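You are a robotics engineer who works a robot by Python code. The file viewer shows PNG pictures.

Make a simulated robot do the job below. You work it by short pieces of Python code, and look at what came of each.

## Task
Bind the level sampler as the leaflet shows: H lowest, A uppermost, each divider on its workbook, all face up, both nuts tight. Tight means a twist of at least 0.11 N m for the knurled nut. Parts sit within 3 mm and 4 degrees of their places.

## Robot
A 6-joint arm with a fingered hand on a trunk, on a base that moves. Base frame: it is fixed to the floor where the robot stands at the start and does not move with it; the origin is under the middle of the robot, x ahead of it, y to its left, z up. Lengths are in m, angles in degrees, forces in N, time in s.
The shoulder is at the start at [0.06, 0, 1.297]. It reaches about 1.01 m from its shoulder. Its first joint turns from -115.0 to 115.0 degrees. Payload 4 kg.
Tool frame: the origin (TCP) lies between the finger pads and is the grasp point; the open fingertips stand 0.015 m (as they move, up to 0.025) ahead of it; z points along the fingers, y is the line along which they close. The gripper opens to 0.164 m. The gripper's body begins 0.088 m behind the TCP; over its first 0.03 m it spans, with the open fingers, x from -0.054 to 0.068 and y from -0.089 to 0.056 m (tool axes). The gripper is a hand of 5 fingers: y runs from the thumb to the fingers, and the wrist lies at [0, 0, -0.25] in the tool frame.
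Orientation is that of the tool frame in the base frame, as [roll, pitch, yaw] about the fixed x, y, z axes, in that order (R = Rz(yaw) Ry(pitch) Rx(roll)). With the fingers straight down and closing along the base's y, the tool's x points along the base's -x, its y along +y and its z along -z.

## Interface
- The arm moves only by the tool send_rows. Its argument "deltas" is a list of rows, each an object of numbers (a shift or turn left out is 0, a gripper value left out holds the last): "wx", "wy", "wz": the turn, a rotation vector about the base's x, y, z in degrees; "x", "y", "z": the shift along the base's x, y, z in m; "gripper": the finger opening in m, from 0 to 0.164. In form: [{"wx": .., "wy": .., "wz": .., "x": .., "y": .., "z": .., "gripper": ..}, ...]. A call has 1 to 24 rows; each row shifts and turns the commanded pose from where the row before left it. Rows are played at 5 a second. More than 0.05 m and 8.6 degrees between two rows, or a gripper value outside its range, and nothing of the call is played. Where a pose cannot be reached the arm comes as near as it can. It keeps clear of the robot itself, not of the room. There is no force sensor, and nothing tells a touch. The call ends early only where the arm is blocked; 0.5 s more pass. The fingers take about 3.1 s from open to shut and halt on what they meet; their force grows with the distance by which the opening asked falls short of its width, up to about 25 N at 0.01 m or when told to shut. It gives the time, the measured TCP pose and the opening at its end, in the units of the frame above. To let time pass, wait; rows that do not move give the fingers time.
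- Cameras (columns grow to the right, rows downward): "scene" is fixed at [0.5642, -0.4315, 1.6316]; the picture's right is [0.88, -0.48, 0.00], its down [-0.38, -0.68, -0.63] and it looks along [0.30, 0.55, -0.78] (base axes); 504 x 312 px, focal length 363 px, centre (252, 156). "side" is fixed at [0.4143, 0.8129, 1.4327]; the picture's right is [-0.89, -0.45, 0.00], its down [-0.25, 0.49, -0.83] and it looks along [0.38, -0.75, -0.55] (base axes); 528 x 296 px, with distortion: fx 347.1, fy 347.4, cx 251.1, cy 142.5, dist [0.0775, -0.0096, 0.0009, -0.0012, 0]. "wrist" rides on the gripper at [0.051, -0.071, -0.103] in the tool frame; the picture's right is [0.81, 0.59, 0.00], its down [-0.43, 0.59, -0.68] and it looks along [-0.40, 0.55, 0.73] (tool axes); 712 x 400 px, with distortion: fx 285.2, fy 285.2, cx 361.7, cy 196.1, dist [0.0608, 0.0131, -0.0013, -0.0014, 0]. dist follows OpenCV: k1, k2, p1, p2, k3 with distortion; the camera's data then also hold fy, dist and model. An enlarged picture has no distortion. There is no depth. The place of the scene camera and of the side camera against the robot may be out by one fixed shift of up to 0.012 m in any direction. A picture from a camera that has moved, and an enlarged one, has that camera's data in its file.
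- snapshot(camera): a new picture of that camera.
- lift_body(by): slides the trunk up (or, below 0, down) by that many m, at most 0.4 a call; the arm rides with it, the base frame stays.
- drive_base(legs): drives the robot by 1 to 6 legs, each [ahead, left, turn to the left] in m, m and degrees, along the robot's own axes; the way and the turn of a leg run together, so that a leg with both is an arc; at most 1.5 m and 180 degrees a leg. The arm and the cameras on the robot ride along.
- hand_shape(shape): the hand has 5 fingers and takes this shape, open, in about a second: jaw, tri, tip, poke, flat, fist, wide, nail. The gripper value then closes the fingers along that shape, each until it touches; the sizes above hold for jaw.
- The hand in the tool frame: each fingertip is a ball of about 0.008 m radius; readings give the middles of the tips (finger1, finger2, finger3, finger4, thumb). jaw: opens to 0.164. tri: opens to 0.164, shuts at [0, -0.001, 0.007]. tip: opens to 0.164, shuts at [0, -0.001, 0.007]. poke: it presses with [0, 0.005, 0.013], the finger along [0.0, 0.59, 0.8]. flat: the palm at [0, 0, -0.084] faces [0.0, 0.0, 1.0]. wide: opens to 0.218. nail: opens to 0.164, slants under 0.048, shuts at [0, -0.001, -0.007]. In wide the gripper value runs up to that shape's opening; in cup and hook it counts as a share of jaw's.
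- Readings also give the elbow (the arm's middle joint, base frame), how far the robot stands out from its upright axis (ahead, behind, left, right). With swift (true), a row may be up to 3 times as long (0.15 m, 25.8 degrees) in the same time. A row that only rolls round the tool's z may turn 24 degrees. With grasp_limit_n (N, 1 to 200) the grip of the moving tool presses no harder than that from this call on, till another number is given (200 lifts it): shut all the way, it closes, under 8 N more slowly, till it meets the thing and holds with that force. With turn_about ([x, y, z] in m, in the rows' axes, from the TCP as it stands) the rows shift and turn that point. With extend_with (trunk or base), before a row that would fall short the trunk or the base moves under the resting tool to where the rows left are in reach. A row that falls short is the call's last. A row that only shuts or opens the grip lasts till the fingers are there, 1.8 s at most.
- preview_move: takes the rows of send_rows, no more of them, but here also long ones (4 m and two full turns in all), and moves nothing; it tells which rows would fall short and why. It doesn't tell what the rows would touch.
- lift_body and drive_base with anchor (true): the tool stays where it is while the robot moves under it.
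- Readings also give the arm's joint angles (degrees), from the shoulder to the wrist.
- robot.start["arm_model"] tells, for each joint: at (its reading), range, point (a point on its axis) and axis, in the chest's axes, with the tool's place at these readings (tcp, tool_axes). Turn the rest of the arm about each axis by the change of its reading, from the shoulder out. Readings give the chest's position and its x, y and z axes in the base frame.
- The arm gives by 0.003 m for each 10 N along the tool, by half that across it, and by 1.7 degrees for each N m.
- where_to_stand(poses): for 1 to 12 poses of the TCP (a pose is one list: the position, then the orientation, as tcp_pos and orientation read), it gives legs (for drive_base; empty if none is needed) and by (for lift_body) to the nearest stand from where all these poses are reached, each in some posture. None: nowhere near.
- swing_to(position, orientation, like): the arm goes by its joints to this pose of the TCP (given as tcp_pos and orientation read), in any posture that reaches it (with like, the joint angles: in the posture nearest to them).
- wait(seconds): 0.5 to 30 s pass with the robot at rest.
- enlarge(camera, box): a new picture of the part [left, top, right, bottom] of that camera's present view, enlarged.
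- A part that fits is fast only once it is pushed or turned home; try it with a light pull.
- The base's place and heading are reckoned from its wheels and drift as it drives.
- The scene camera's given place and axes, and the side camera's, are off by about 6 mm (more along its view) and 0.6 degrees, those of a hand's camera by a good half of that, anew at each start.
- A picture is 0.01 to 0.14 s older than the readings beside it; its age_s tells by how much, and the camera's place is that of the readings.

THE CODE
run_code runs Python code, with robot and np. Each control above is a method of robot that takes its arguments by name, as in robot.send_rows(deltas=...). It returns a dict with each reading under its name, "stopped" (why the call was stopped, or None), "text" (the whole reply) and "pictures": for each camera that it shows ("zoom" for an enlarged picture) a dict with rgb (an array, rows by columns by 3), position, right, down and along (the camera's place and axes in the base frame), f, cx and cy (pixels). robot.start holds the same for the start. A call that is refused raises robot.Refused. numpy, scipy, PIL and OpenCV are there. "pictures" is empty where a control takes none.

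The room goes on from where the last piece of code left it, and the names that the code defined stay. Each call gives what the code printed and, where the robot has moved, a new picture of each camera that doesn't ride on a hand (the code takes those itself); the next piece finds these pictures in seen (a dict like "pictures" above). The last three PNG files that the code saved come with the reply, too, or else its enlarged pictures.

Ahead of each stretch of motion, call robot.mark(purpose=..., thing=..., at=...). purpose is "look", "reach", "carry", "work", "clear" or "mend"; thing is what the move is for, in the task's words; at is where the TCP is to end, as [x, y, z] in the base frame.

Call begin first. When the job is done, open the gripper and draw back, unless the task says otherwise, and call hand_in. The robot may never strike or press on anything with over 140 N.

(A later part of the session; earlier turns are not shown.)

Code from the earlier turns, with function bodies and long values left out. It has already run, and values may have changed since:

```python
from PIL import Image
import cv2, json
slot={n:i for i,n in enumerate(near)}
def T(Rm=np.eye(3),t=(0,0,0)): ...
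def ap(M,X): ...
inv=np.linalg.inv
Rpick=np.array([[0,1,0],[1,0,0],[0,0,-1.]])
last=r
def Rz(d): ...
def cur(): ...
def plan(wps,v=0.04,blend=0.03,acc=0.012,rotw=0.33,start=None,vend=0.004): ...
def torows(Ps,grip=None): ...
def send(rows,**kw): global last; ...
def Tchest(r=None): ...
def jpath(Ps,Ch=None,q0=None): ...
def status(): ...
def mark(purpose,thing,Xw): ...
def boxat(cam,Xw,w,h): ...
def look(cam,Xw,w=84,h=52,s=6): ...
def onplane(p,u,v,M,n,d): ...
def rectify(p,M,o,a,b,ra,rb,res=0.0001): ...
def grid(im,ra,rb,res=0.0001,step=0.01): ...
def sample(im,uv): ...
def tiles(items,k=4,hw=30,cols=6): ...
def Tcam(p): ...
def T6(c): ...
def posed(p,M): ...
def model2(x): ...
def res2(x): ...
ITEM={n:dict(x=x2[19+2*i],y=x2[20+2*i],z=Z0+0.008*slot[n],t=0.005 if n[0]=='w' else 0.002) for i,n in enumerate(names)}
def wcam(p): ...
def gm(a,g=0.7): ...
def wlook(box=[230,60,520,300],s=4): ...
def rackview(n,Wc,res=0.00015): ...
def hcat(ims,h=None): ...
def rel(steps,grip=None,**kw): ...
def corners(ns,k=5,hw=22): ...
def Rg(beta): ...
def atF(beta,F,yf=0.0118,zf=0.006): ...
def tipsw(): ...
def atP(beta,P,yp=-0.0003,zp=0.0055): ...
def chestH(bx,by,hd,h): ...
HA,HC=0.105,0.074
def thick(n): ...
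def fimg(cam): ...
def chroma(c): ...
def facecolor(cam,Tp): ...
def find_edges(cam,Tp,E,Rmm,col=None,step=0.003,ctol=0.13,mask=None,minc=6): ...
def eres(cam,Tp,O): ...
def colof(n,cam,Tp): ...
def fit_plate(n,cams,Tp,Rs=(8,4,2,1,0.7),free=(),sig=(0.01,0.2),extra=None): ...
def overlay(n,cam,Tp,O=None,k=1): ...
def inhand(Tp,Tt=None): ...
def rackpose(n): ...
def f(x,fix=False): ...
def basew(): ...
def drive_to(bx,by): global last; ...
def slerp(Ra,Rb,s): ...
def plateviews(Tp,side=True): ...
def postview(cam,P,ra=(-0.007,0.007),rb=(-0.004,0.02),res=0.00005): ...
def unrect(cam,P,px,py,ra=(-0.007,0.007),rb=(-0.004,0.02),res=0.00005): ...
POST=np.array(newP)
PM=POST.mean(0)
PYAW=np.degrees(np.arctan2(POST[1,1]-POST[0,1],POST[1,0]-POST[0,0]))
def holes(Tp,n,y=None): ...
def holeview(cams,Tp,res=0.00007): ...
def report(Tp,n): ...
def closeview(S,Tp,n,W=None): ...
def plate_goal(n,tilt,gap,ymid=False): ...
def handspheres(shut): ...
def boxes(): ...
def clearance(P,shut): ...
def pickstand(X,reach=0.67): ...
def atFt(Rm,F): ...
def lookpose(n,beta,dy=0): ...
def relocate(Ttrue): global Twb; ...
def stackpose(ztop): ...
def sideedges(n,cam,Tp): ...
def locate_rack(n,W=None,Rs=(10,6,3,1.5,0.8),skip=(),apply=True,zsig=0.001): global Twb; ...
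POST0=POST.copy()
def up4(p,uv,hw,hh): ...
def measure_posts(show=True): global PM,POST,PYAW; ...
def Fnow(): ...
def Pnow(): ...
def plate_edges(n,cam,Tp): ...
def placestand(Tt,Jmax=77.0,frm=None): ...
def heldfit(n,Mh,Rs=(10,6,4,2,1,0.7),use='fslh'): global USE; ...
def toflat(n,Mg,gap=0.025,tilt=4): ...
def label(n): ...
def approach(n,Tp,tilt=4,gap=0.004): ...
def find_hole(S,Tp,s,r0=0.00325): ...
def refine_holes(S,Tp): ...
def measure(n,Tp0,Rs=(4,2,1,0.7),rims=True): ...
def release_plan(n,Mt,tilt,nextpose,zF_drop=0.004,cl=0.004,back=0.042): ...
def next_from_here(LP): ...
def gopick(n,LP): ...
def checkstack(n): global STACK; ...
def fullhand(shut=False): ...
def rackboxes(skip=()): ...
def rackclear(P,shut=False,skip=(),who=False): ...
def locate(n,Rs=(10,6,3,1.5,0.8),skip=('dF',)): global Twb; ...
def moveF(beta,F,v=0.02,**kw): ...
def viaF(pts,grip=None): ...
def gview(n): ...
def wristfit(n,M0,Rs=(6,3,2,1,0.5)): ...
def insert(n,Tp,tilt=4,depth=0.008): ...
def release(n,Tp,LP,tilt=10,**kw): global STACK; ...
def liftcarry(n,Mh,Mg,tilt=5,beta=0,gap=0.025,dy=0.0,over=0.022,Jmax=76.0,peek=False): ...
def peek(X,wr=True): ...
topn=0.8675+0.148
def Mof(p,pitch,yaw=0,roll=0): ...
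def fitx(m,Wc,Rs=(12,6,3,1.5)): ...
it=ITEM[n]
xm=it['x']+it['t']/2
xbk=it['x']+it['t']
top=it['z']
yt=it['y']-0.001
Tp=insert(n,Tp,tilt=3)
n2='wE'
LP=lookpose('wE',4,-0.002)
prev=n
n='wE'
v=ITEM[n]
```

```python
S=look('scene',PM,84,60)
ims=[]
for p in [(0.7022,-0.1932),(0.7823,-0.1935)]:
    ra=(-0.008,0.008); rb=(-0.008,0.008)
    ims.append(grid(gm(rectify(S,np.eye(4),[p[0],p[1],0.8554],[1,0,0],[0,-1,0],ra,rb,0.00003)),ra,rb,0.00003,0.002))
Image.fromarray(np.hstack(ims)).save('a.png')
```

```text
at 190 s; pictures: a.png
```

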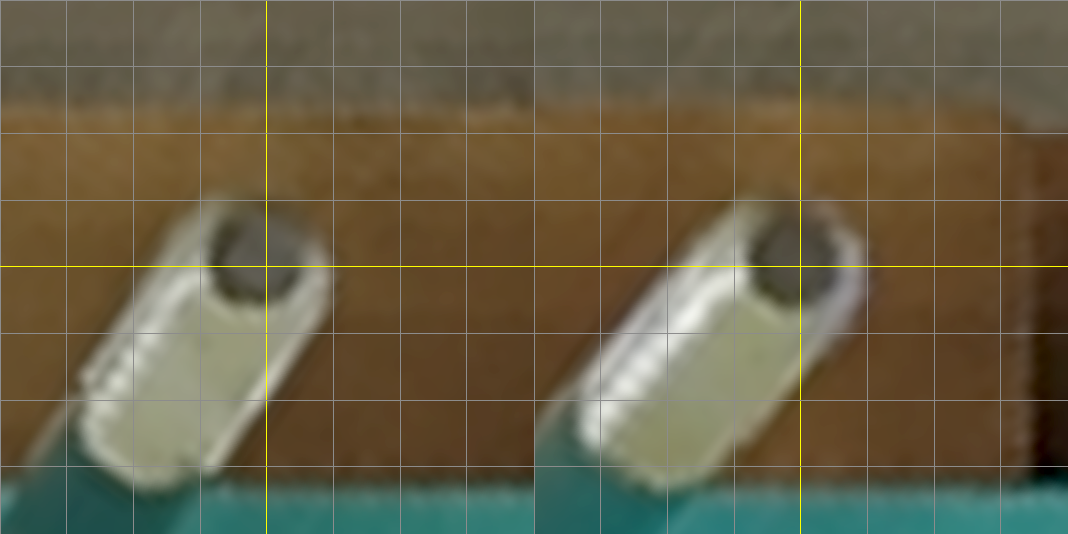

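```python
def measure_posts(show=True):
    global POST,PM,PYAW
    S=look('scene',POST0.mean(0),84,52); new=[]; ims=[]; res=0.00005; ra=(-0.0065,0.0065)
    u=np.arange(-45,46)*res; U,V=np.meshgrid(u,u); r=np.hypot(U,V); disc=(r<0.00125)*1.0; ring=((r>0.0015)&(r<0.002)&(V>-0.0008))*1.0
    for P in POST0:
        im=rectify(S,np.eye(4),P,[1,0,0],[0,-1,0],ra,ra,res); g=np.log(im.astype(np.float32).mean(2)+10)
        R=cv2.filter2D(g,-1,(ring/ring.sum()-disc/disc.sum()).astype(np.float32)); R[:70]=R[-70:]=R[:,:70]=R[:,-70:]=-9; j,i=np.unravel_index(R.argmax(),R.shape)
        new.append(P+[ra[0]+i*res,-(ra[0]+j*res),0]); v=im.copy(); cv2.circle(v,(int(i),int(j)),27,(255,0,0),1); ims.append(v); print('tip',round(float(R.max()),2),((new[-1]-P)*1000).round(2),end='; ')
    d=np.linalg.norm(new[1]-new[0])
    if abs(d-0.08)<0.0006: POST=np.array(new); PM=POST.mean(0); PYAW=np.degrees(np.arctan2(POST[1,1]-POST[0,1],POST[1,0]-POST[0,0]))
    else: print('POSTS NOT FOUND')
    print(PM,round(PYAW,2),round(d,4)); return np.hstack(ims)
Image.fromarray(measure_posts()).save('b.png'); STACK=0.8082
def pick1(n,beta,depth,dy,dx=0.001,purpose='reach'):
    global it,xm,xbk,top,yt
    it=ITEM[n]; xm=it['x']+it['t']/2; xbk=it['x']+it['t']; top=it['z']; yt=it['y']+dy
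    G=atP(beta,[xm+dx,yt,top-depth]); mark(purpose,label(n),G[:3,3])
    send(torows(plan([atP(beta,[xm+dx,yt,top+0.020]),G],v=[0.02,0.010],blend=0.008,vend=0.003))); status(); print(tipsw()-[xm,yt,top])
    peek([xm,yt,top])
pick1(n,3,0.007,-0.002)
```

```text
tip 0.57 [0.  0.3 0. ]; tip 0.85 [0.25 0.15 0.  ]; [ 0.7419 -0.1933  0.8554] -0.2 0.0804
t 191.6 tcp(w) [0.7757 0.2882 0.9733] open 0.0148 J [-47.9, 58.5, 0.0, 70.4, -2.3, 48.8, 41.3] chest z 1.296 stopped None
[[-0.0335  0.1112  0.0063]
 [ 0.0156  0.0085 -0.0063]
 [ 0.0149 -0.0092 -0.007 ]
 [-0.0346 -0.1127  0.0076]
 [-0.0125  0.0002 -0.0082]]
at 192 s; pictures: scene, side, b.png, a.png
```

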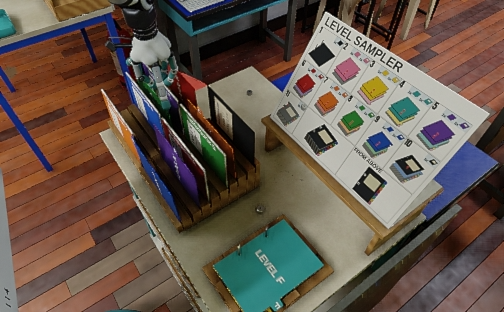

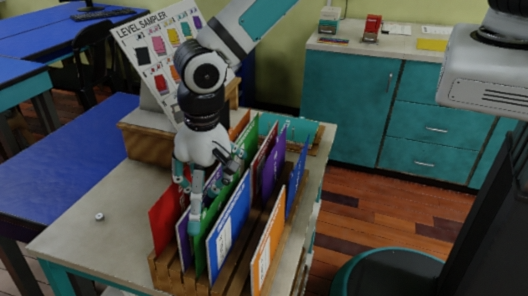

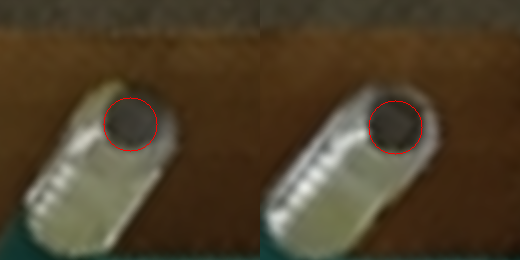

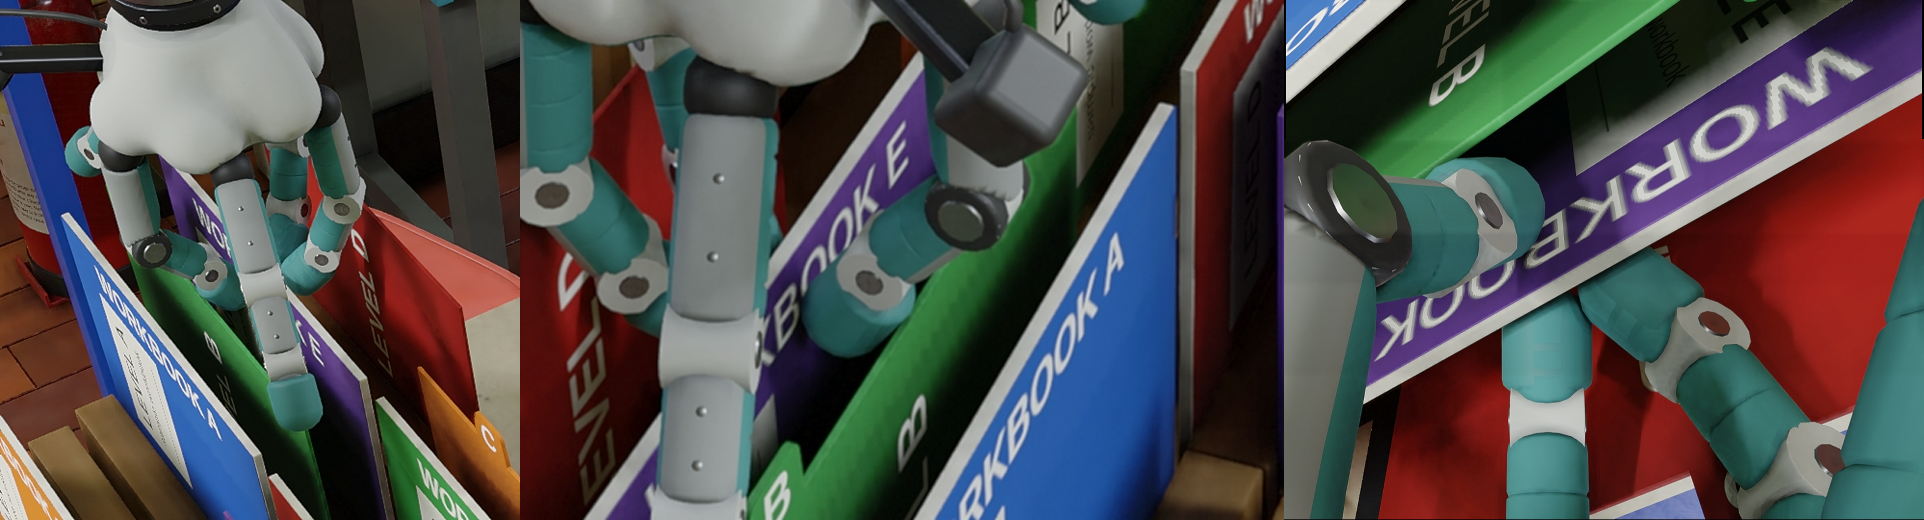

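```python
def raise1(n,beta=6,fw=-0.003):
    rel([(0,0,0)]*3,grip=0.0); status()
    M0=inv(cur())@rackpose(n); P=Pnow(); mark('carry',label(n),P+[fw,0,0.029])
    Ps=plan([atP(beta,P+[0,0,0.024]),atP(beta,P+[fw,0,0.029])],v=0.012,blend=0.004); send(torows(Ps)); status(); print(tipsw()-[xm,yt,top])
    e=ap(M0,[0,0,-HC]); return heldfit(n,Mof([e[0],-0.0015,e[2]],8),use='flh')
Mh=raise1(n)
```

```text
t 193.1 tcp(w) [0.7756 0.2884 0.9732] open 0.0 J [-47.9, 58.5, 0.0, 70.4, -2.3, 48.7, 41.4] chest z 1.296 stopped None
t 194.4 tcp(w) [0.7717 0.2906 1.002 ] open 0.0 J [-48.9, 53.6, 0.0, 75.1, -5.5, 46.7, 44.5] chest z 1.2959 stopped None
[[-0.0304  0.0947  0.0203]
 [ 0.0073  0.0083  0.0214]
 [ 0.0056 -0.0026  0.0194]
 [-0.0291 -0.0866  0.0196]
 [-0.0087  0.0029  0.0204]]
fit [(68, 0.58), (94, 0.07), (40, 0.06)] [ 0.     -0.0002 -0.0011  0.0104  0.0001  0.0001]
in hand: fore-edge middle [ 0.0004 -0.004  -0.0045] turn xyz [5.01 2.49 0.13]
lowest corner [[0.77   0.1923 0.8539]
 [0.7702 0.4022 0.8627]]
at 194 s; pictures: scene, side, a.png
```

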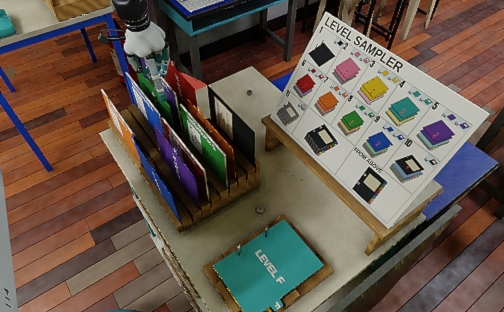

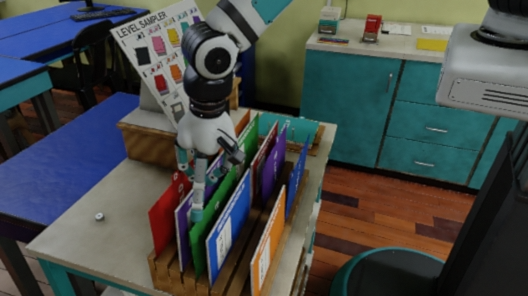

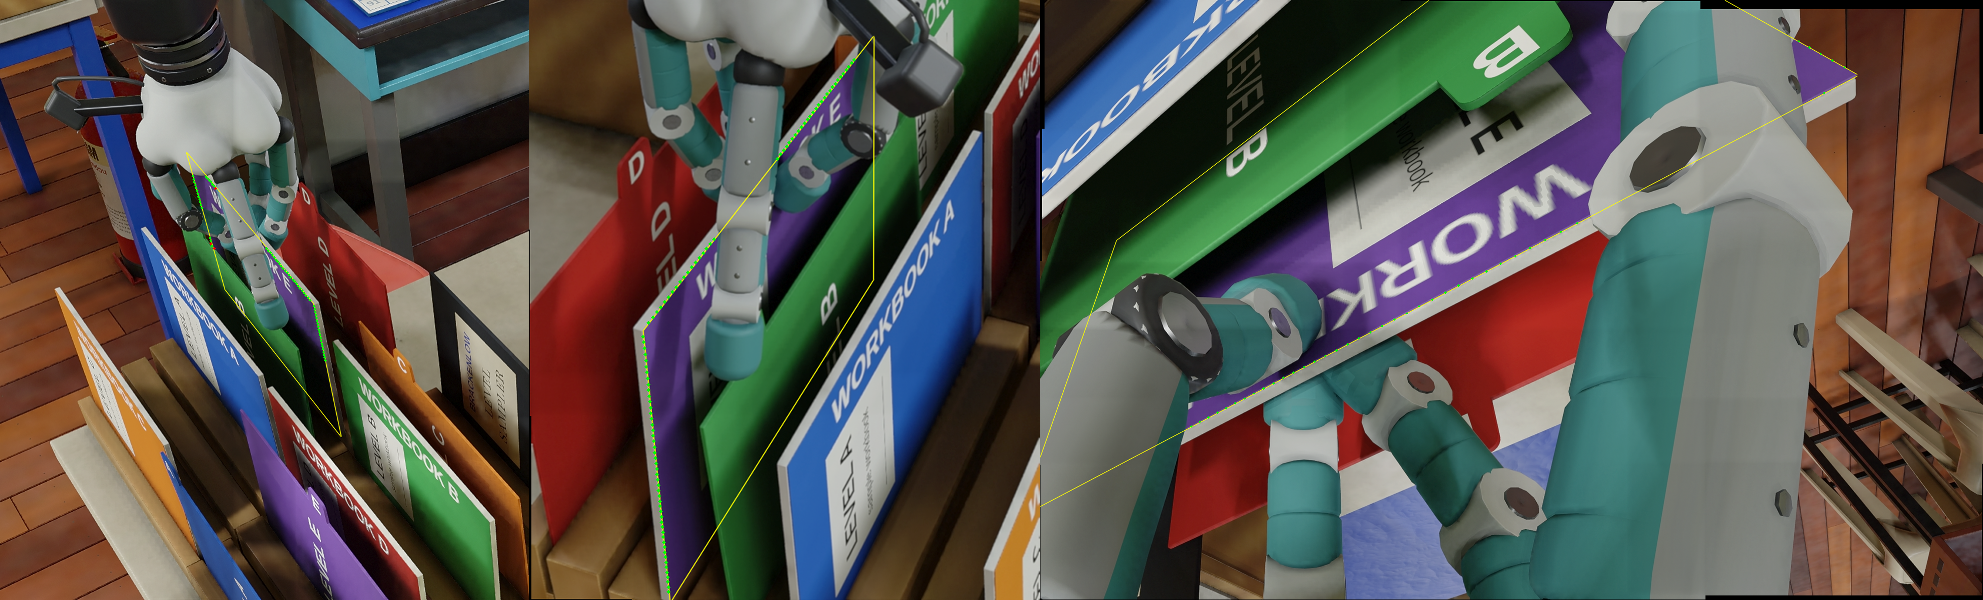

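```python
P=Pnow(); send(torows(plan([atP(6,P+[-0.002,0,0.003]),atP(4,P+[-0.006,0,0.002])],v=0.006,blend=0.002,vend=0.003))); status()
Mh=heldfit(n,Mh,use='flh')
```

```text
t 195.6 tcp(w) [0.7647 0.2885 1.0052] open 0.0 J [-48.6, 53.5, 0.0, 74.5, -3.2, 48.8, 42.7] chest z 1.296 stopped None
fit [(63, 0.92), (91, 0.09), (42, 0.04)] [-0.0001 -0.0003 -0.      0.0014 -0.0002  0.0003]
in hand: fore-edge middle [ 0.0021 -0.0029 -0.0042] turn xyz [4.98 2.07 0.23]
lowest corner [[0.7577 0.1913 0.8574]
 [0.7595 0.4011 0.8654]]
at 196 s; pictures: scene, side, a.png
```

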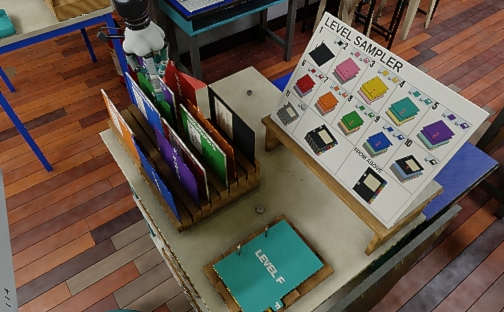

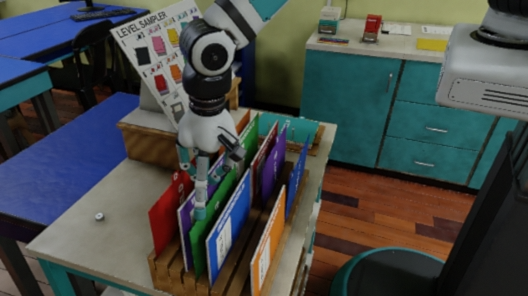

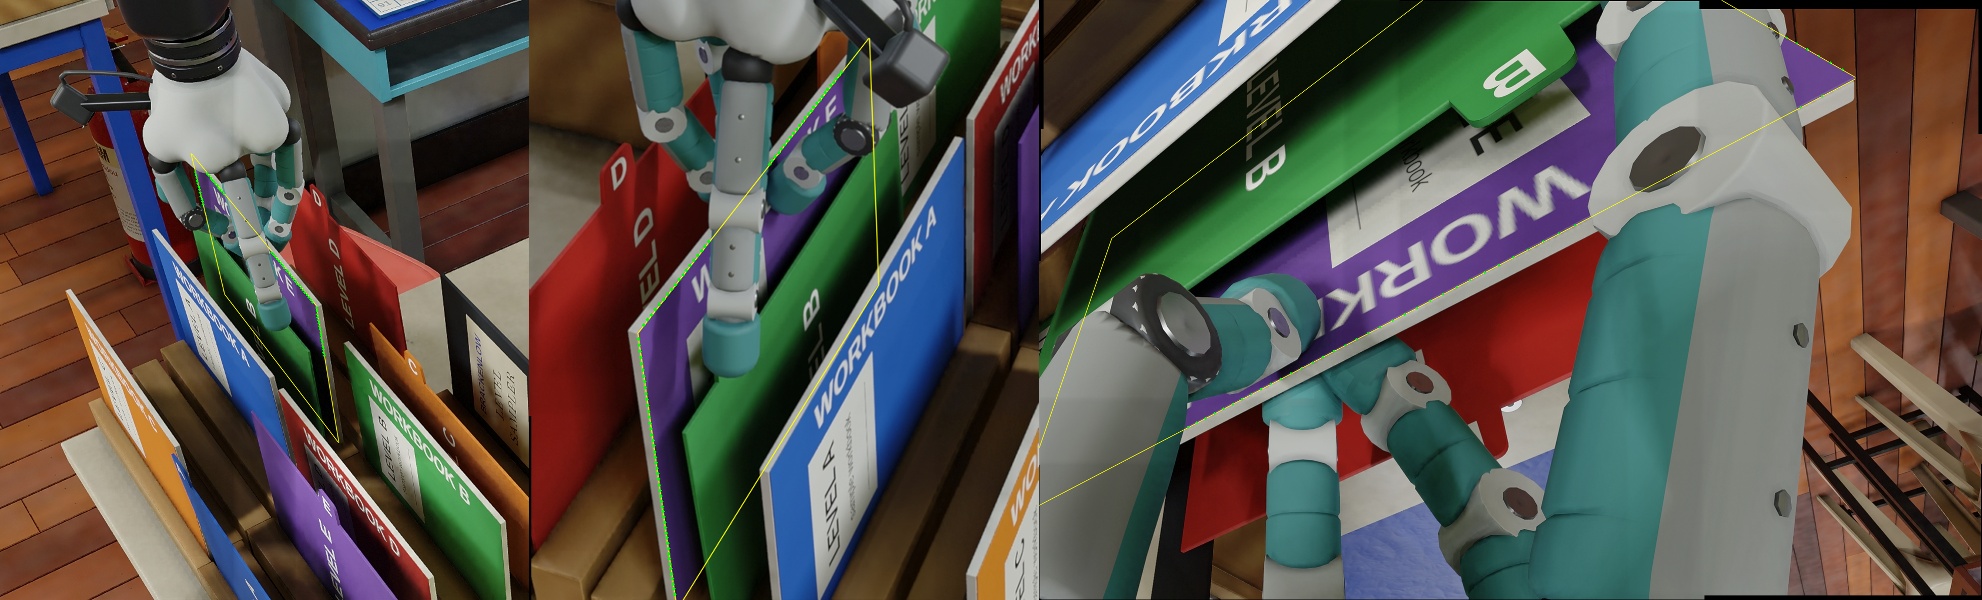

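```python
def stand1(n,Mh,dy=0.0,depth=0.021,beta=3,dx=0.0):
    global topn
    zb=0.8195+0.008*(slot[n]-1); P=Pnow(); dz=zb-ap(cur()@Mh,np.array([[-HA,0,HC],[HA,0,HC]]))[:,2].mean()-0.0003; print('down',dz)
    Ps=plan([T(t=[dx,dy,dz])@cur()],v=0.006,vend=0.003); mark('carry',label(n),Ps[-1][:3,3]); send(torows(Ps)+[dict(gripper=0.015)]); status()
    topn=zb+0.148; P=Pnow(); G=atP(beta,[P[0]+0.001,P[1],topn-depth]); print('clear',rackclear(G,False,(n,),True))
    mark('reach',label(n),G[:3,3]); send(torows(plan([G],v=0.006,vend=0.003))); status(); print(tipsw()-[P[0],P[1],topn])
    return heldfit(n,inv(cur())@T(Rpick,[P[0]-0.002,P[1]+0.002,topn-HC]),use='flh')
Mh=stand1(n,Mh,dy=0.003)
```

```text
down -0.01018332907426348
t 197.5 tcp(w) [0.7657 0.2931 0.9962] open 0.0152 J [-48.9, 54.7, 0.0, 73.8, -3.3, 48.4, 43.0] chest z 1.296 stopped None
clear (np.float64(0.0038), array([0.742, 0.395, 0.966]), array([ 0.   , -0.015,  0.006,  0.011]))
t 198.7 tcp(w) [0.7671 0.2926 0.9842] open 0.015 J [-48.6, 56.5, 0.0, 72.4, -2.5, 48.3, 41.8] chest z 1.2967 stopped None
[[-0.0366  0.1127 -0.0054]
 [ 0.0141  0.0098 -0.0211]
 [ 0.0144 -0.0096 -0.0209]
 [-0.0341 -0.1128 -0.0071]
 [-0.0131  0.0001 -0.0222]]
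fit [(54, 0.87), (89, 0.09), (39, 0.04)] [ 0.0001  0.0008  0.     -0.     -0.      0.001 ]
in hand: fore-edge middle [ 0.002  -0.0075 -0.0162] turn xyz [ 3.46 -0.14  1.01]
lowest corner [[0.7569 0.1898 0.8518]
 [0.7595 0.3998 0.8521]]
at 199 s; pictures: scene, side, a.png
```

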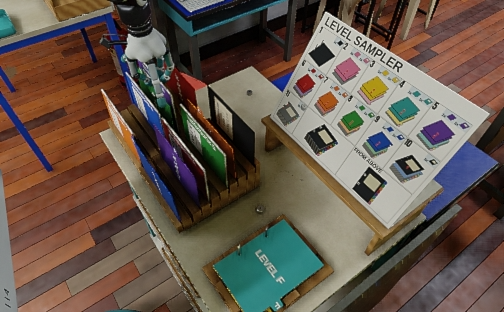

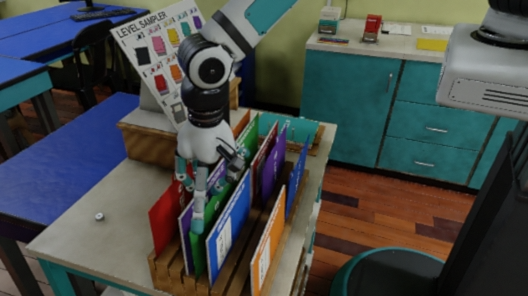

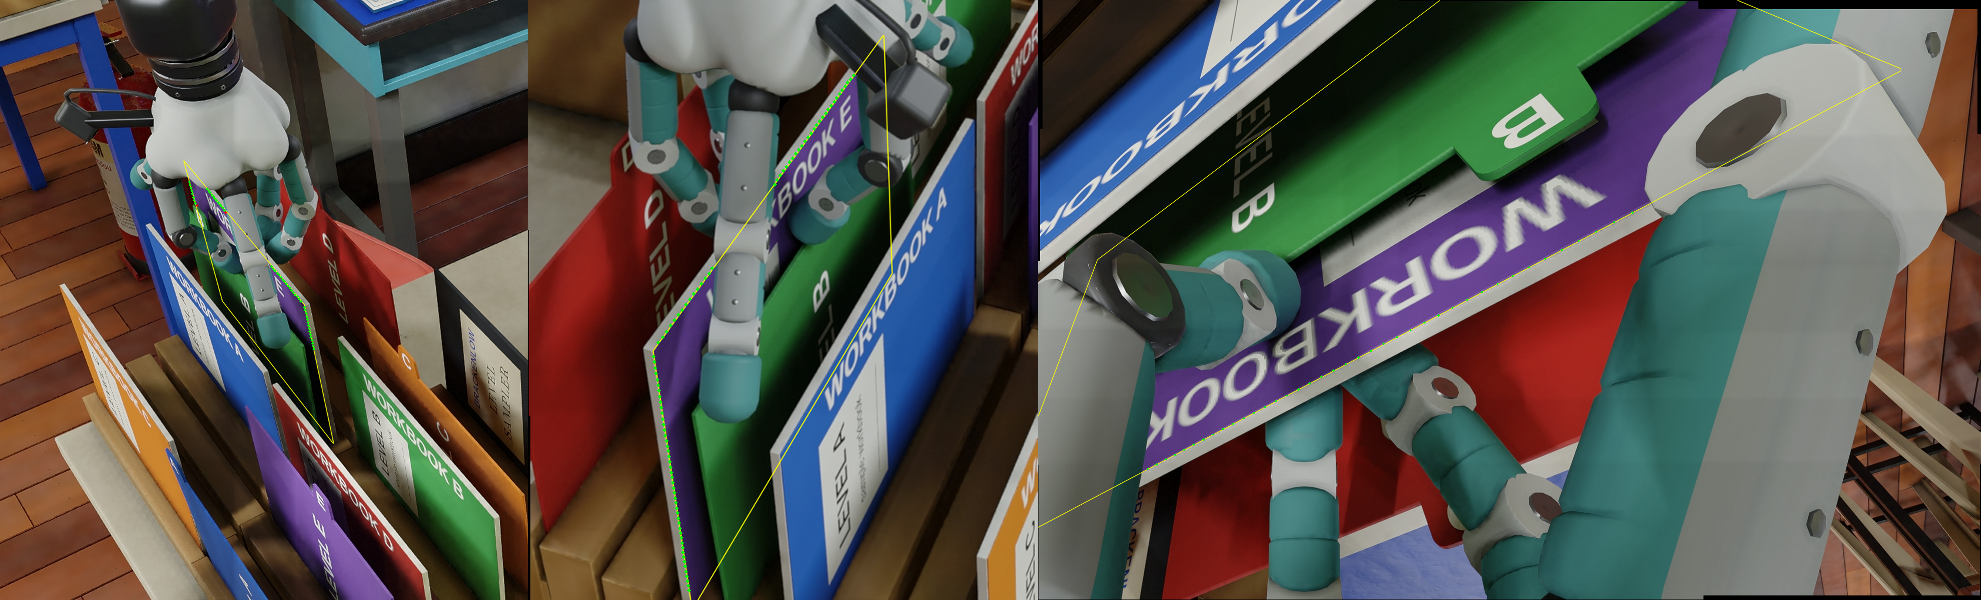

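```python
rel([(-0.001,0,0),(-0.001,0,0),(0,0,0)],grip=0.0); status()
Mh=Mof([0.002,-0.002,-0.016],4); Mg=Mof([0.002,-0.003,-0.014],-4)
Tp=liftcarry(n,Mh,Mg,tilt=7,beta=3)
```

```text
t 200.0 tcp(w) [0.7636 0.2911 0.9806] open 0.0006 J [-48.7, 56.4, 0.0, 73.1, -2.6, 47.9, 42.0] chest z 1.2971 stopped None
stand (np.float64(3.5614882485216093), 0.11, np.float64(-0.7549999999999997), array([-28., 101.,  44., 104.,  76.,  34.]))
lift 0.152 rows 8 margin 19.1
t 202.1 tcp(w) [0.7646 0.2936 1.1348] open 0.0011 J [-48.8, 43.9, 0.0, 71.4, -2.3, 62.5, 42.0] chest z 1.2972 stopped None
drive [ 0.0056 -0.6327] -> [ 0.1108 -0.7414] [0.1861, -0.7174, -2.1] None
swing rows 19 err 0.0 margin 3.3 plate: lowest 0.883 max x 0.847 max y -0.168
t 210.7 tcp(w) [ 0.74   -0.3126  0.896 ] open 0.0011 J [-26.5, 93.8, 0.0, 54.3, 104.1, 77.6, 30.9] chest z 1.2962 stopped None
[[0.0895, -0.03, 0.0053], [0.0061, 0.0049, 0.0058], [-0.0046, 0.0071, 0.0071], [-0.0887, -0.0296, 0.0053], [-0.0001, -0.0086, 0.0064]]
fit [(202, 0.45), (215, 0.24)] []
hole rims vs model (mm) [[-0.26, 0.16], [0.0, -0.01]] [(np.float64(6.19), 47), (np.float64(6.4), 48)]
holes - posts (mm) [[-10.18, -8.6, 22.1], [-10.98, -2.76, 28.49]] tilt,roll,yaw [-6.43 -4.69  3.73]
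in hand: fore-edge middle [-0.0008 -0.003  -0.021 ] turn xyz [-3.03 -3.69 -4.81]
at 211 s; pictures: scene, side, a.png
```

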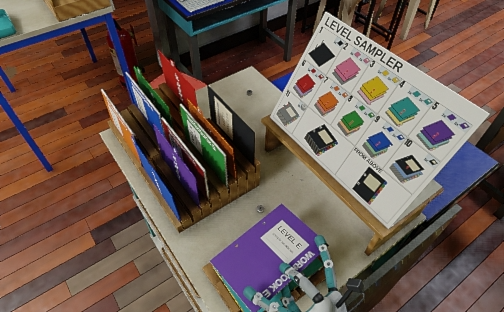

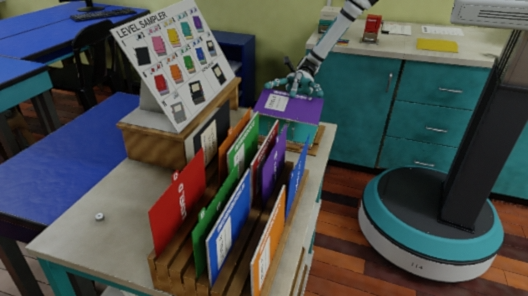

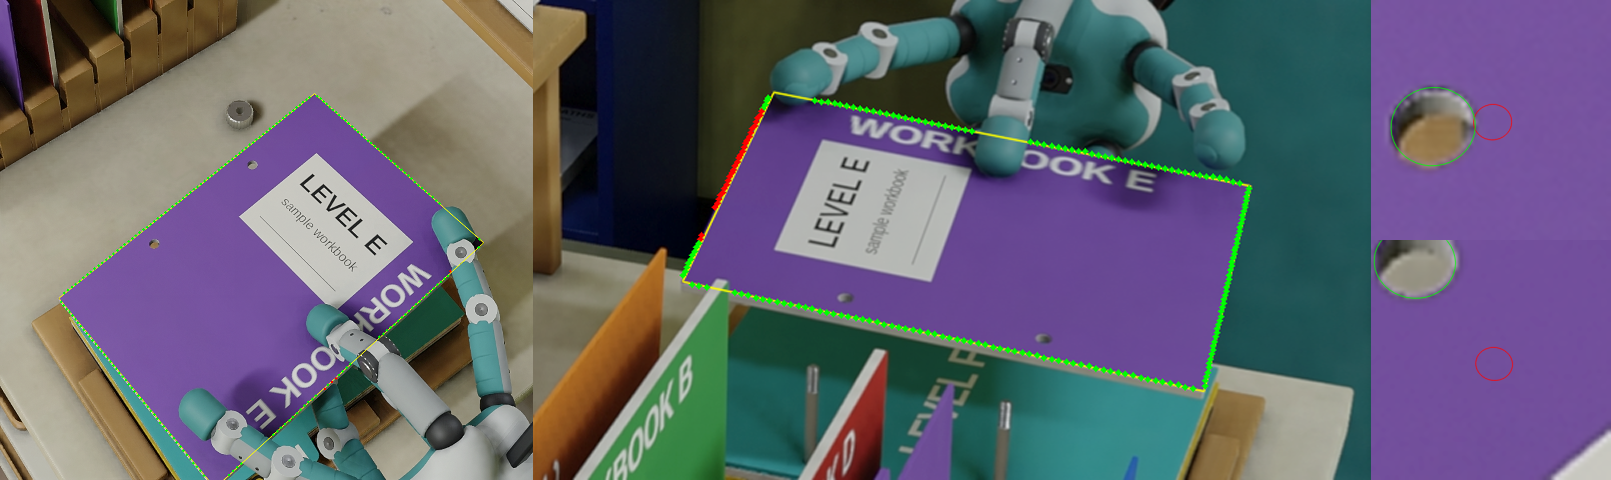

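```python
Tp=approach(n,Tp,tilt=7)
```

```text
rows 4 margin 3.6 clear 0.0241
t 211.9 tcp(w) [ 0.7451 -0.3078  0.8767] open 0.0013 J [-27.6, 95.8, 0.0, 53.8, 108.7, 75.2, 33.2] chest z 1.2962 stopped None
fit [(208, 0.19), (202, 0.77)] []
hole rims vs model (mm) [[-0.37, 0.01], [-0.04, 0.03]] [(np.float64(6.09), 41), (np.float64(6.25), 48)]
holes - posts (mm) [[0.26, -0.7, -2.19], [-0.17, -0.25, 1.15]] tilt,roll,yaw [-9.89 -2.28 -0.08]
at 212 s; pictures: scene, side, a.png
```

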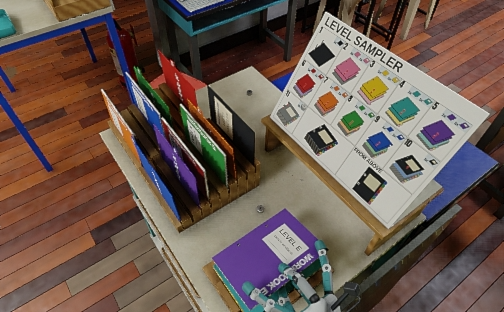

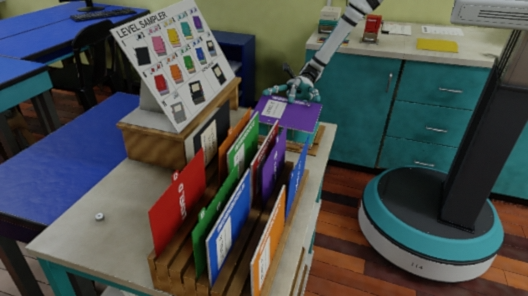

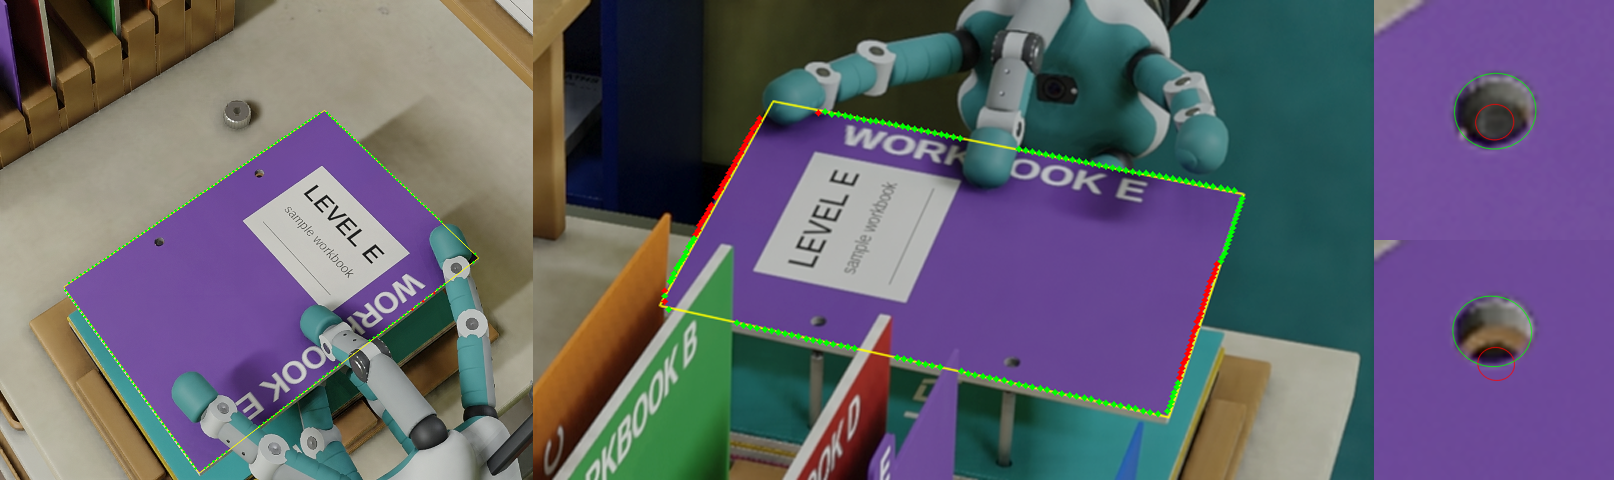

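```python
Tp=insert(n,Tp,tilt=8,depth=0.010)
```

```text
clear 0.0119
t 216.0 tcp(w) [ 0.744  -0.3084  0.8617] open 0.0013 J [-27.6, 100.0, 0.0, 48.7, 109.7, 76.2, 36.2] chest z 1.2962 stopped None
fit [(207, 0.22), (188, 0.93)] []
holes not found [(array([-0.0386,  0.0621]), np.float64(0.004000322925033167), 18), (array([0.0406, 0.062 ]), np.float64(0.0035424642196577013), 17)]
holes - posts (mm) [[0.88, -0.31, -11.56], [0.51, -0.62, -11.88]] tilt,roll,yaw [-8.49  0.37 -0.4 ]
at 216 s; pictures: scene, side, a.png
```

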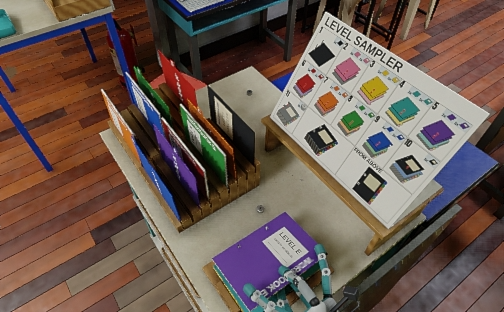

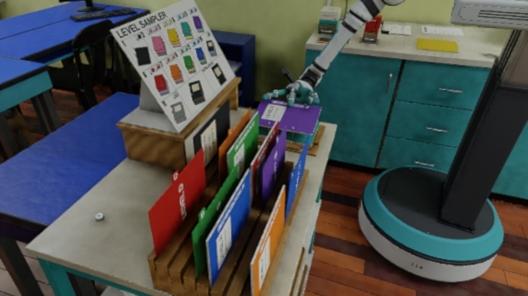

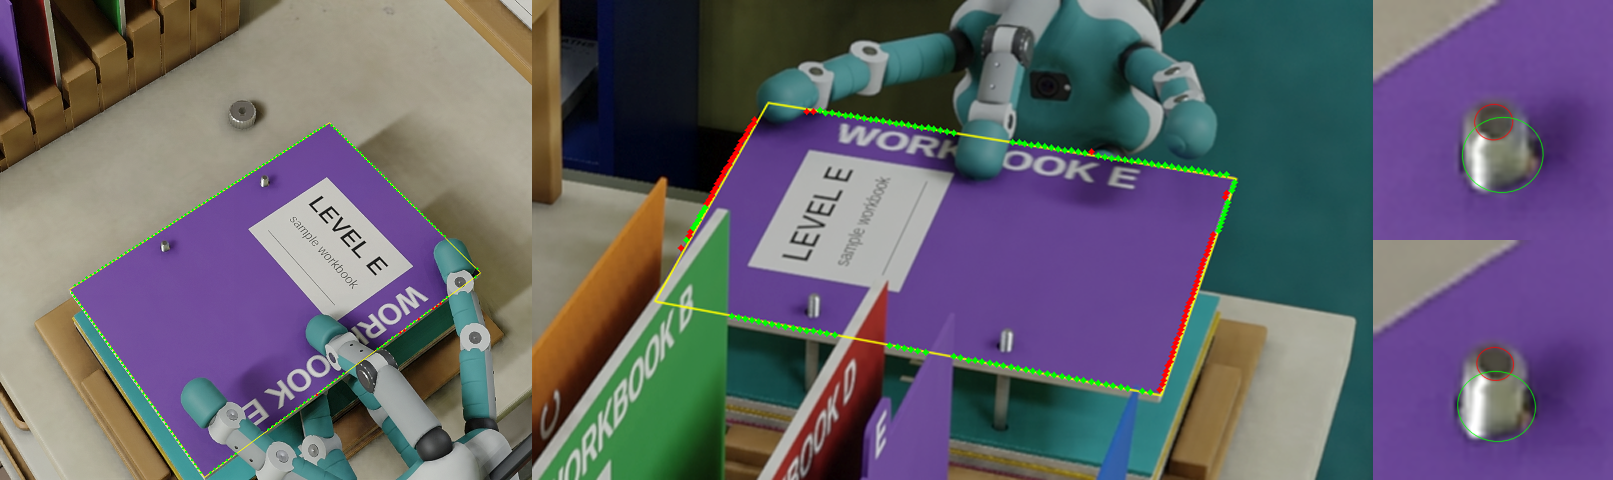

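```python
LP=lookpose('dE',16,-0.013); LP[2,3]+=0.008; release(n,Tp,LP)
prev=n; n='dE'; gopick(n,LP); checkstack(prev); Wc=locate(n,skip=()); fitx(n,Wc,Rs=(6,3,1.5))
v=ITEM[n]
for b in (12,16,20):
    for d in (0.004,0.001,-0.002):
        G=atF(b,[v['x']+v['t']+0.009,v['y']-0.013,v['z']+d]); print(b,d,rackclear(G,False,(n,),who=True))
```

```text
release: hole gap, tilt [-0.0211 10.    ] tcp [ 0.7437 -0.3078  0.8554] drop 0.011 rows 2 25 clear [0.0045 0.0047 0.0061 0.0053 0.0043 0.004  0.0054] joints [0.   4.95 8.14]
min J4 48.0 rack clear 0.076 on the drive 0.031
t 217.9 tcp(w) [ 0.7439 -0.3073  0.8563] open 0.0167 J [-27.6, 99.9, 0.0, 48.6, 108.5, 74.8, 36.0] chest z 1.2962 stopped None
planned [ 0.7437 -0.3078  0.8554]
t 223.6 tcp(w) [ 0.6458 -0.2773  1.0116] open 0.0156 J [-57.7, 49.8, 0.0, 82.1, -19.7, 39.3, 63.8] chest z 1.2972 stopped None
drive [-0.0065  0.3318] -> [ 0.151  -0.4135] [0.1912, -0.3871, -2.2] None
t 226.5 tcp(w) [0.6879 0.0526 1.0119] open 0.0156 J [-57.6, 49.9, 0.0, 81.9, -19.6, 39.3, 63.7] chest z 1.2966 stopped None
tip 0.63 [ 0.05 -0.4   0.  ]; tip 0.71 [ 0.3  -0.45  0.  ]; [ 0.742  -0.1939  0.8554] -0.13 0.0804
fit [(208, 0.48), (123, 0.39)] []
top of wE at 0.8133 expected 0.8123
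holes - posts (mm) [[0.15, 0.32, -45.82], [-0.21, 0.34, -45.9]] tilt,roll,yaw [ 0.28  0.17 -0.12]
hand is really at (mm) [-3.9  1.3 -0.4] turn [ 0.13 -0.1   0.54] {'dA': (59, np.float64(-0.6)), 'dE': (42, np.float64(0.8)), 'wD': (77, np.float64(-0.2)), 'wB': (73, np.float64(-0.0)), 'wC': (0, np.float64(0.0)), 'wA': (0, np.float64(0.0)), 'dB': (0, np.float64(0.0))}
dE x 0.69 -> 0.6909 42 of 42
12 0.004 (np.float64(-0.0024), array([0.718, 0.17 , 0.958]), array([-0.013,  0.018,  0.   ,  0.011]))
12 0.001 (np.float64(-0.0046), array([0.718, 0.17 , 0.958]), array([-0.018,  0.025, -0.006,  0.012]))
12 -0.002 (np.float64(-0.0074), array([0.718, 0.17 , 0.958]), array([-0.018,  0.025, -0.006,  0.012]))
16 0.004 (np.float64(-0.0018), array([0.718, 0.17 , 0.958]), array([-0.013,  0.018,  0.   ,  0.011]))
16 0.001 (np.float64(-0.0036), array([0.718, 0.17 , 0.958]), array([-0.018,  0.025, -0.006,  0.012]))
16 -0.002 (np.float64(-0.0062), array([0.718, 0.17 , 0.958]), array([-0.018,  0.025, -0.006,  0.012]))
20 0.004 (np.float64(-0.0012), array([0.718, 0.17 , 0.958]), array([-0.013,  0.018,  0.   ,  0.011]))
20 0.001 (np.float64(-0.0026), array([0.718, 0.17 , 0.958]), array([-0.018,  0.025, -0.006,  0.012]))
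20 -0.002 (np.float64(-0.0051), array([0.718, 0.17 , 0.958]), array([-0.018,  0.025, -0.006,  0.012]))
at 227 s; pictures: scene, side, b.png, c.png, a.png
```

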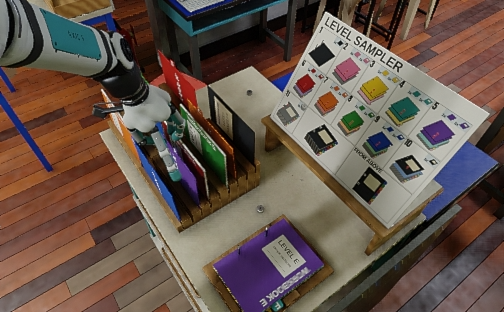

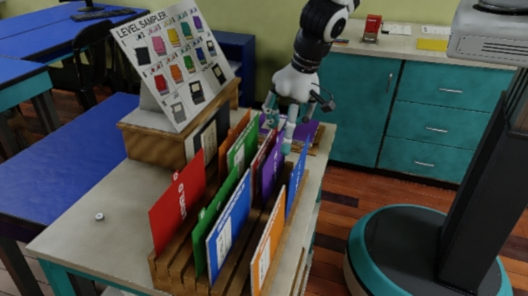

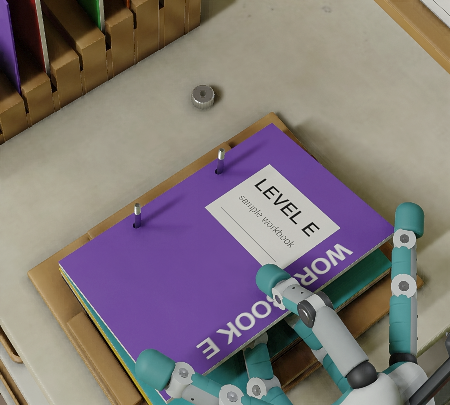

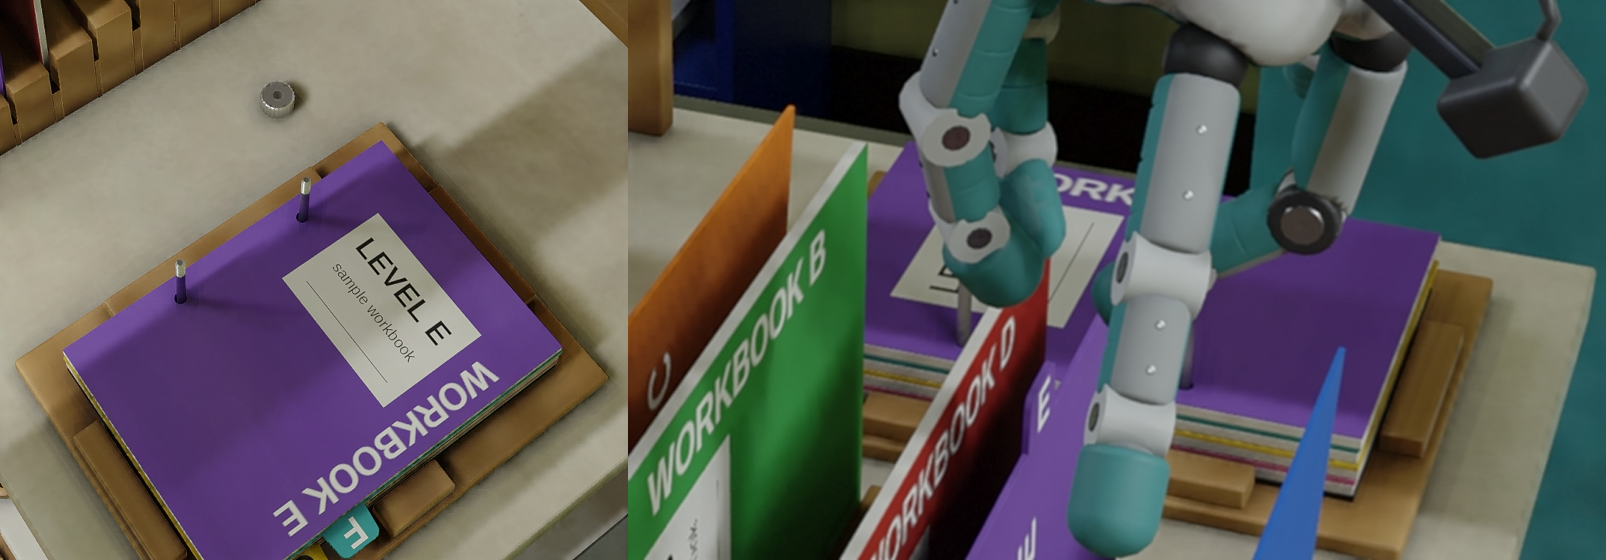

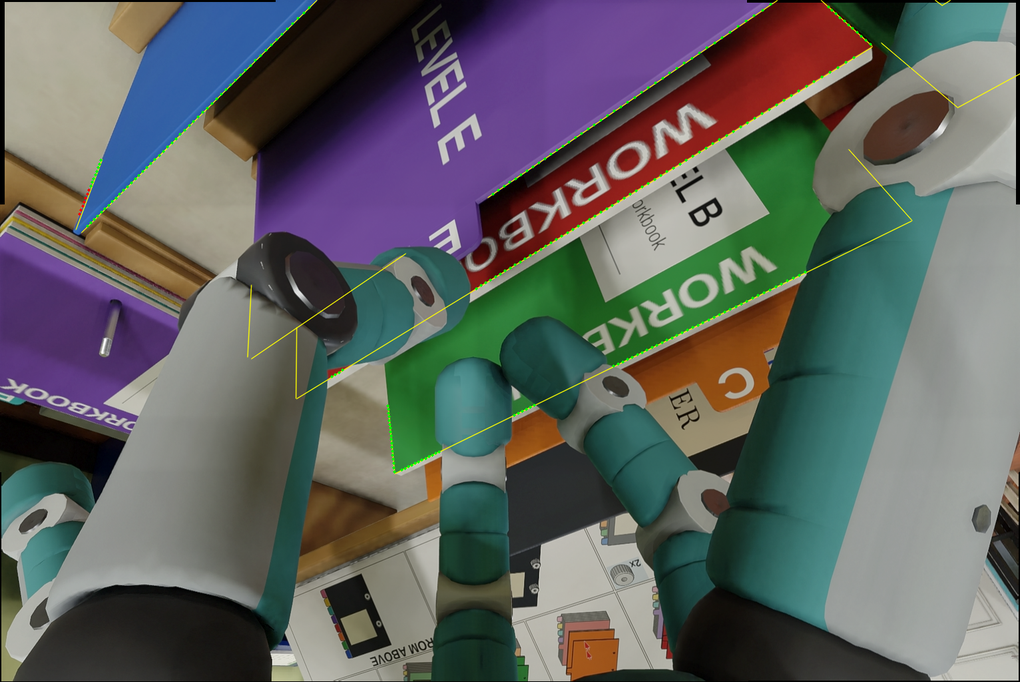

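```python
STACK=0.8130
it=ITEM[n]; xm=it['x']+it['t']/2; xbk=it['x']+it['t']; top=it['z']; yt=it['y']-0.012
t=np.array(last['fingertips']); f=(t[1]+t[2])/2
wp=[atF(16,[xbk+a,yt,top+b],f[1],f[2]) for a,b in [(0.0115,0.026),(0.0105,0.013),(0.0065,0.0035)]]
mark('reach',label(n),wp[-1][:3,3]); send(torows(plan(wp,v=[0.018,0.008,0.004],blend=0.003,vend=0.003))); status(); print(tipsw()-[xbk,yt,top]); peek([xm,yt,top])
```

```text
t 228.2 tcp(w) [0.688  0.0555 0.956 ] open 0.0156 J [-57.5, 55.9, 0.0, 80.0, -21.6, 35.3, 66.6] chest z 1.2967 stopped None
[[-0.0426  0.1151  0.0058]
 [ 0.0089  0.011   0.0034]
 [ 0.0078 -0.0066  0.0027]
 [-0.0422 -0.1107  0.0052]
 [-0.0178  0.0025 -0.004 ]]
at 228 s; pictures: scene, side, a.png
```

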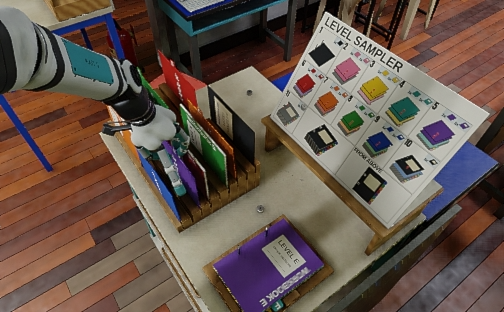

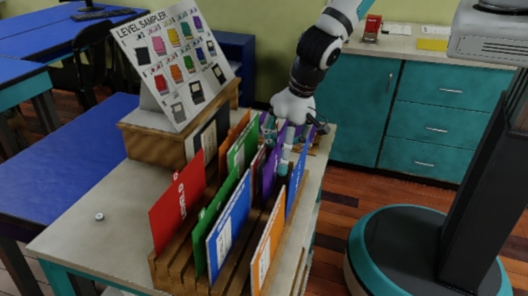

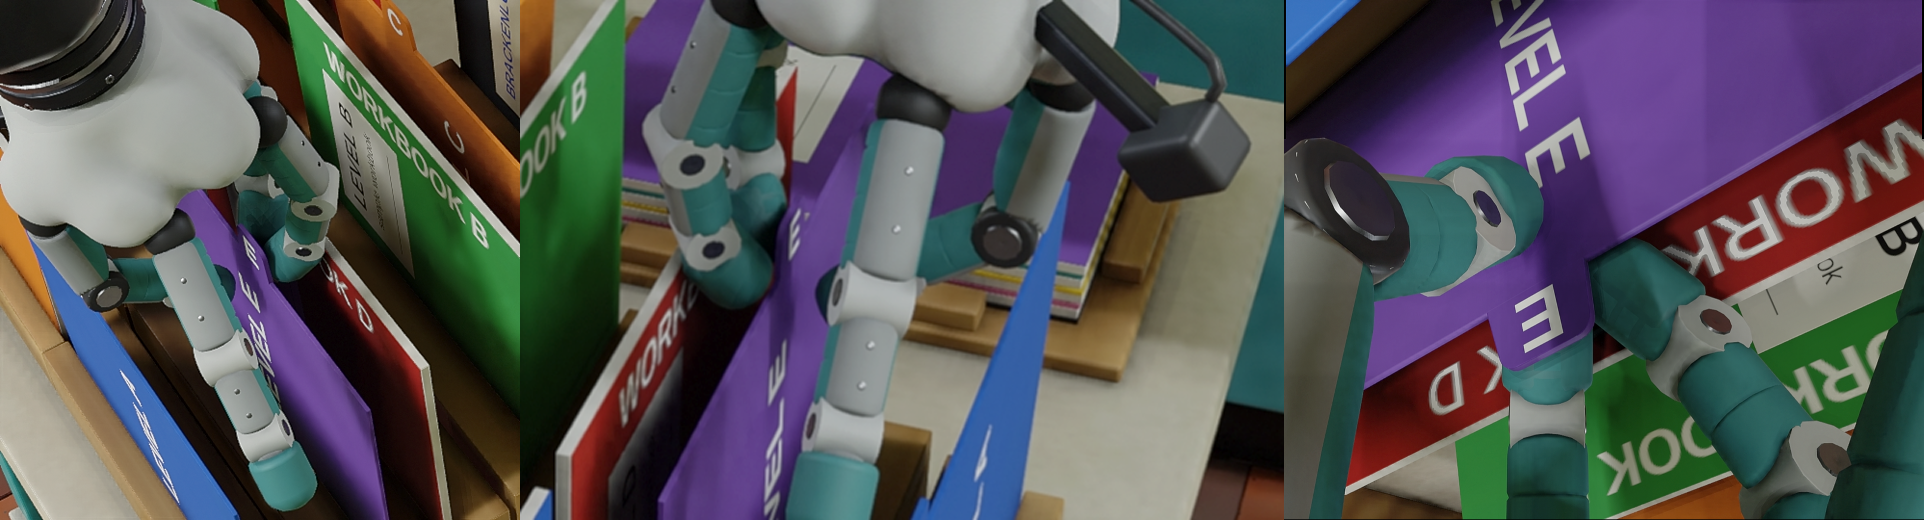

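```python
rel([(-0.0005,-0.0015,-0.001),(-0.0005,-0.0005,-0.0005),(0,0,0)],grip=0.0); status()
Mh=Mof([0.0115,-0.001,0.006],11); Mg=Mof([0.0115,-0.001,0.006],11)
Tp=liftcarry(n,Mh,Mg,tilt=3,beta=11,gap=0.028)
```

```text
t 229.3 tcp(w) [0.6866 0.053  0.9552] open 0.0003 J [-57.5, 55.7, 0.0, 80.7, -21.8, 34.9, 66.9] chest z 1.2967 stopped None
stand (np.float64(0.18166855387681635), 0.15, np.float64(-0.599), array([-11.,  84.,  77.,  89.,  76.,  20.]))
lift 0.139 rows 7 margin 30.1
t 231.1 tcp(w) [0.6875 0.05   1.0926] open 0.0003 J [-55.7, 43.6, 0.0, 78.8, -10.7, 50.4, 53.8] chest z 1.2967 stopped None
drive [ 0.0229 -0.1802] -> [ 0.1499 -0.5945] [0.2067, -0.5636, -2.7] None
swing rows 19 err 0.0 margin 5.0 plate: lowest 0.884 max x 0.847 max y -0.014
t 237.5 tcp(w) [ 0.7296 -0.3367  0.8909] open 0.0002 J [-10.5, 78.9, 0.0, 83.0, 88.1, 75.8, 18.5] chest z 1.2967 stopped None
[[0.0885, -0.0291, 0.0047], [0.0053, 0.0066, 0.0058], [-0.0065, 0.0068, 0.0075], [-0.0892, -0.0284, 0.0045], [0.0001, -0.0036, 0.0056]]
fit [(192, 0.28), (222, 0.28)] []
hole rims vs model (mm) [[-0.42, 0.16], [-0.24, 0.02]] [(np.float64(6.47), 45), (np.float64(6.45), 35)]
holes - posts (mm) [[-8.14, -6.84, 21.24], [-8.53, -4.9, 20.29]] tilt,roll,yaw [-4.8   0.74  1.29]
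in hand: fore-edge middle [0.0072 0.0014 0.0019] turn xyz [ 9.3  -1.6   0.43]
at 237 s; pictures: scene, side, a.png
```

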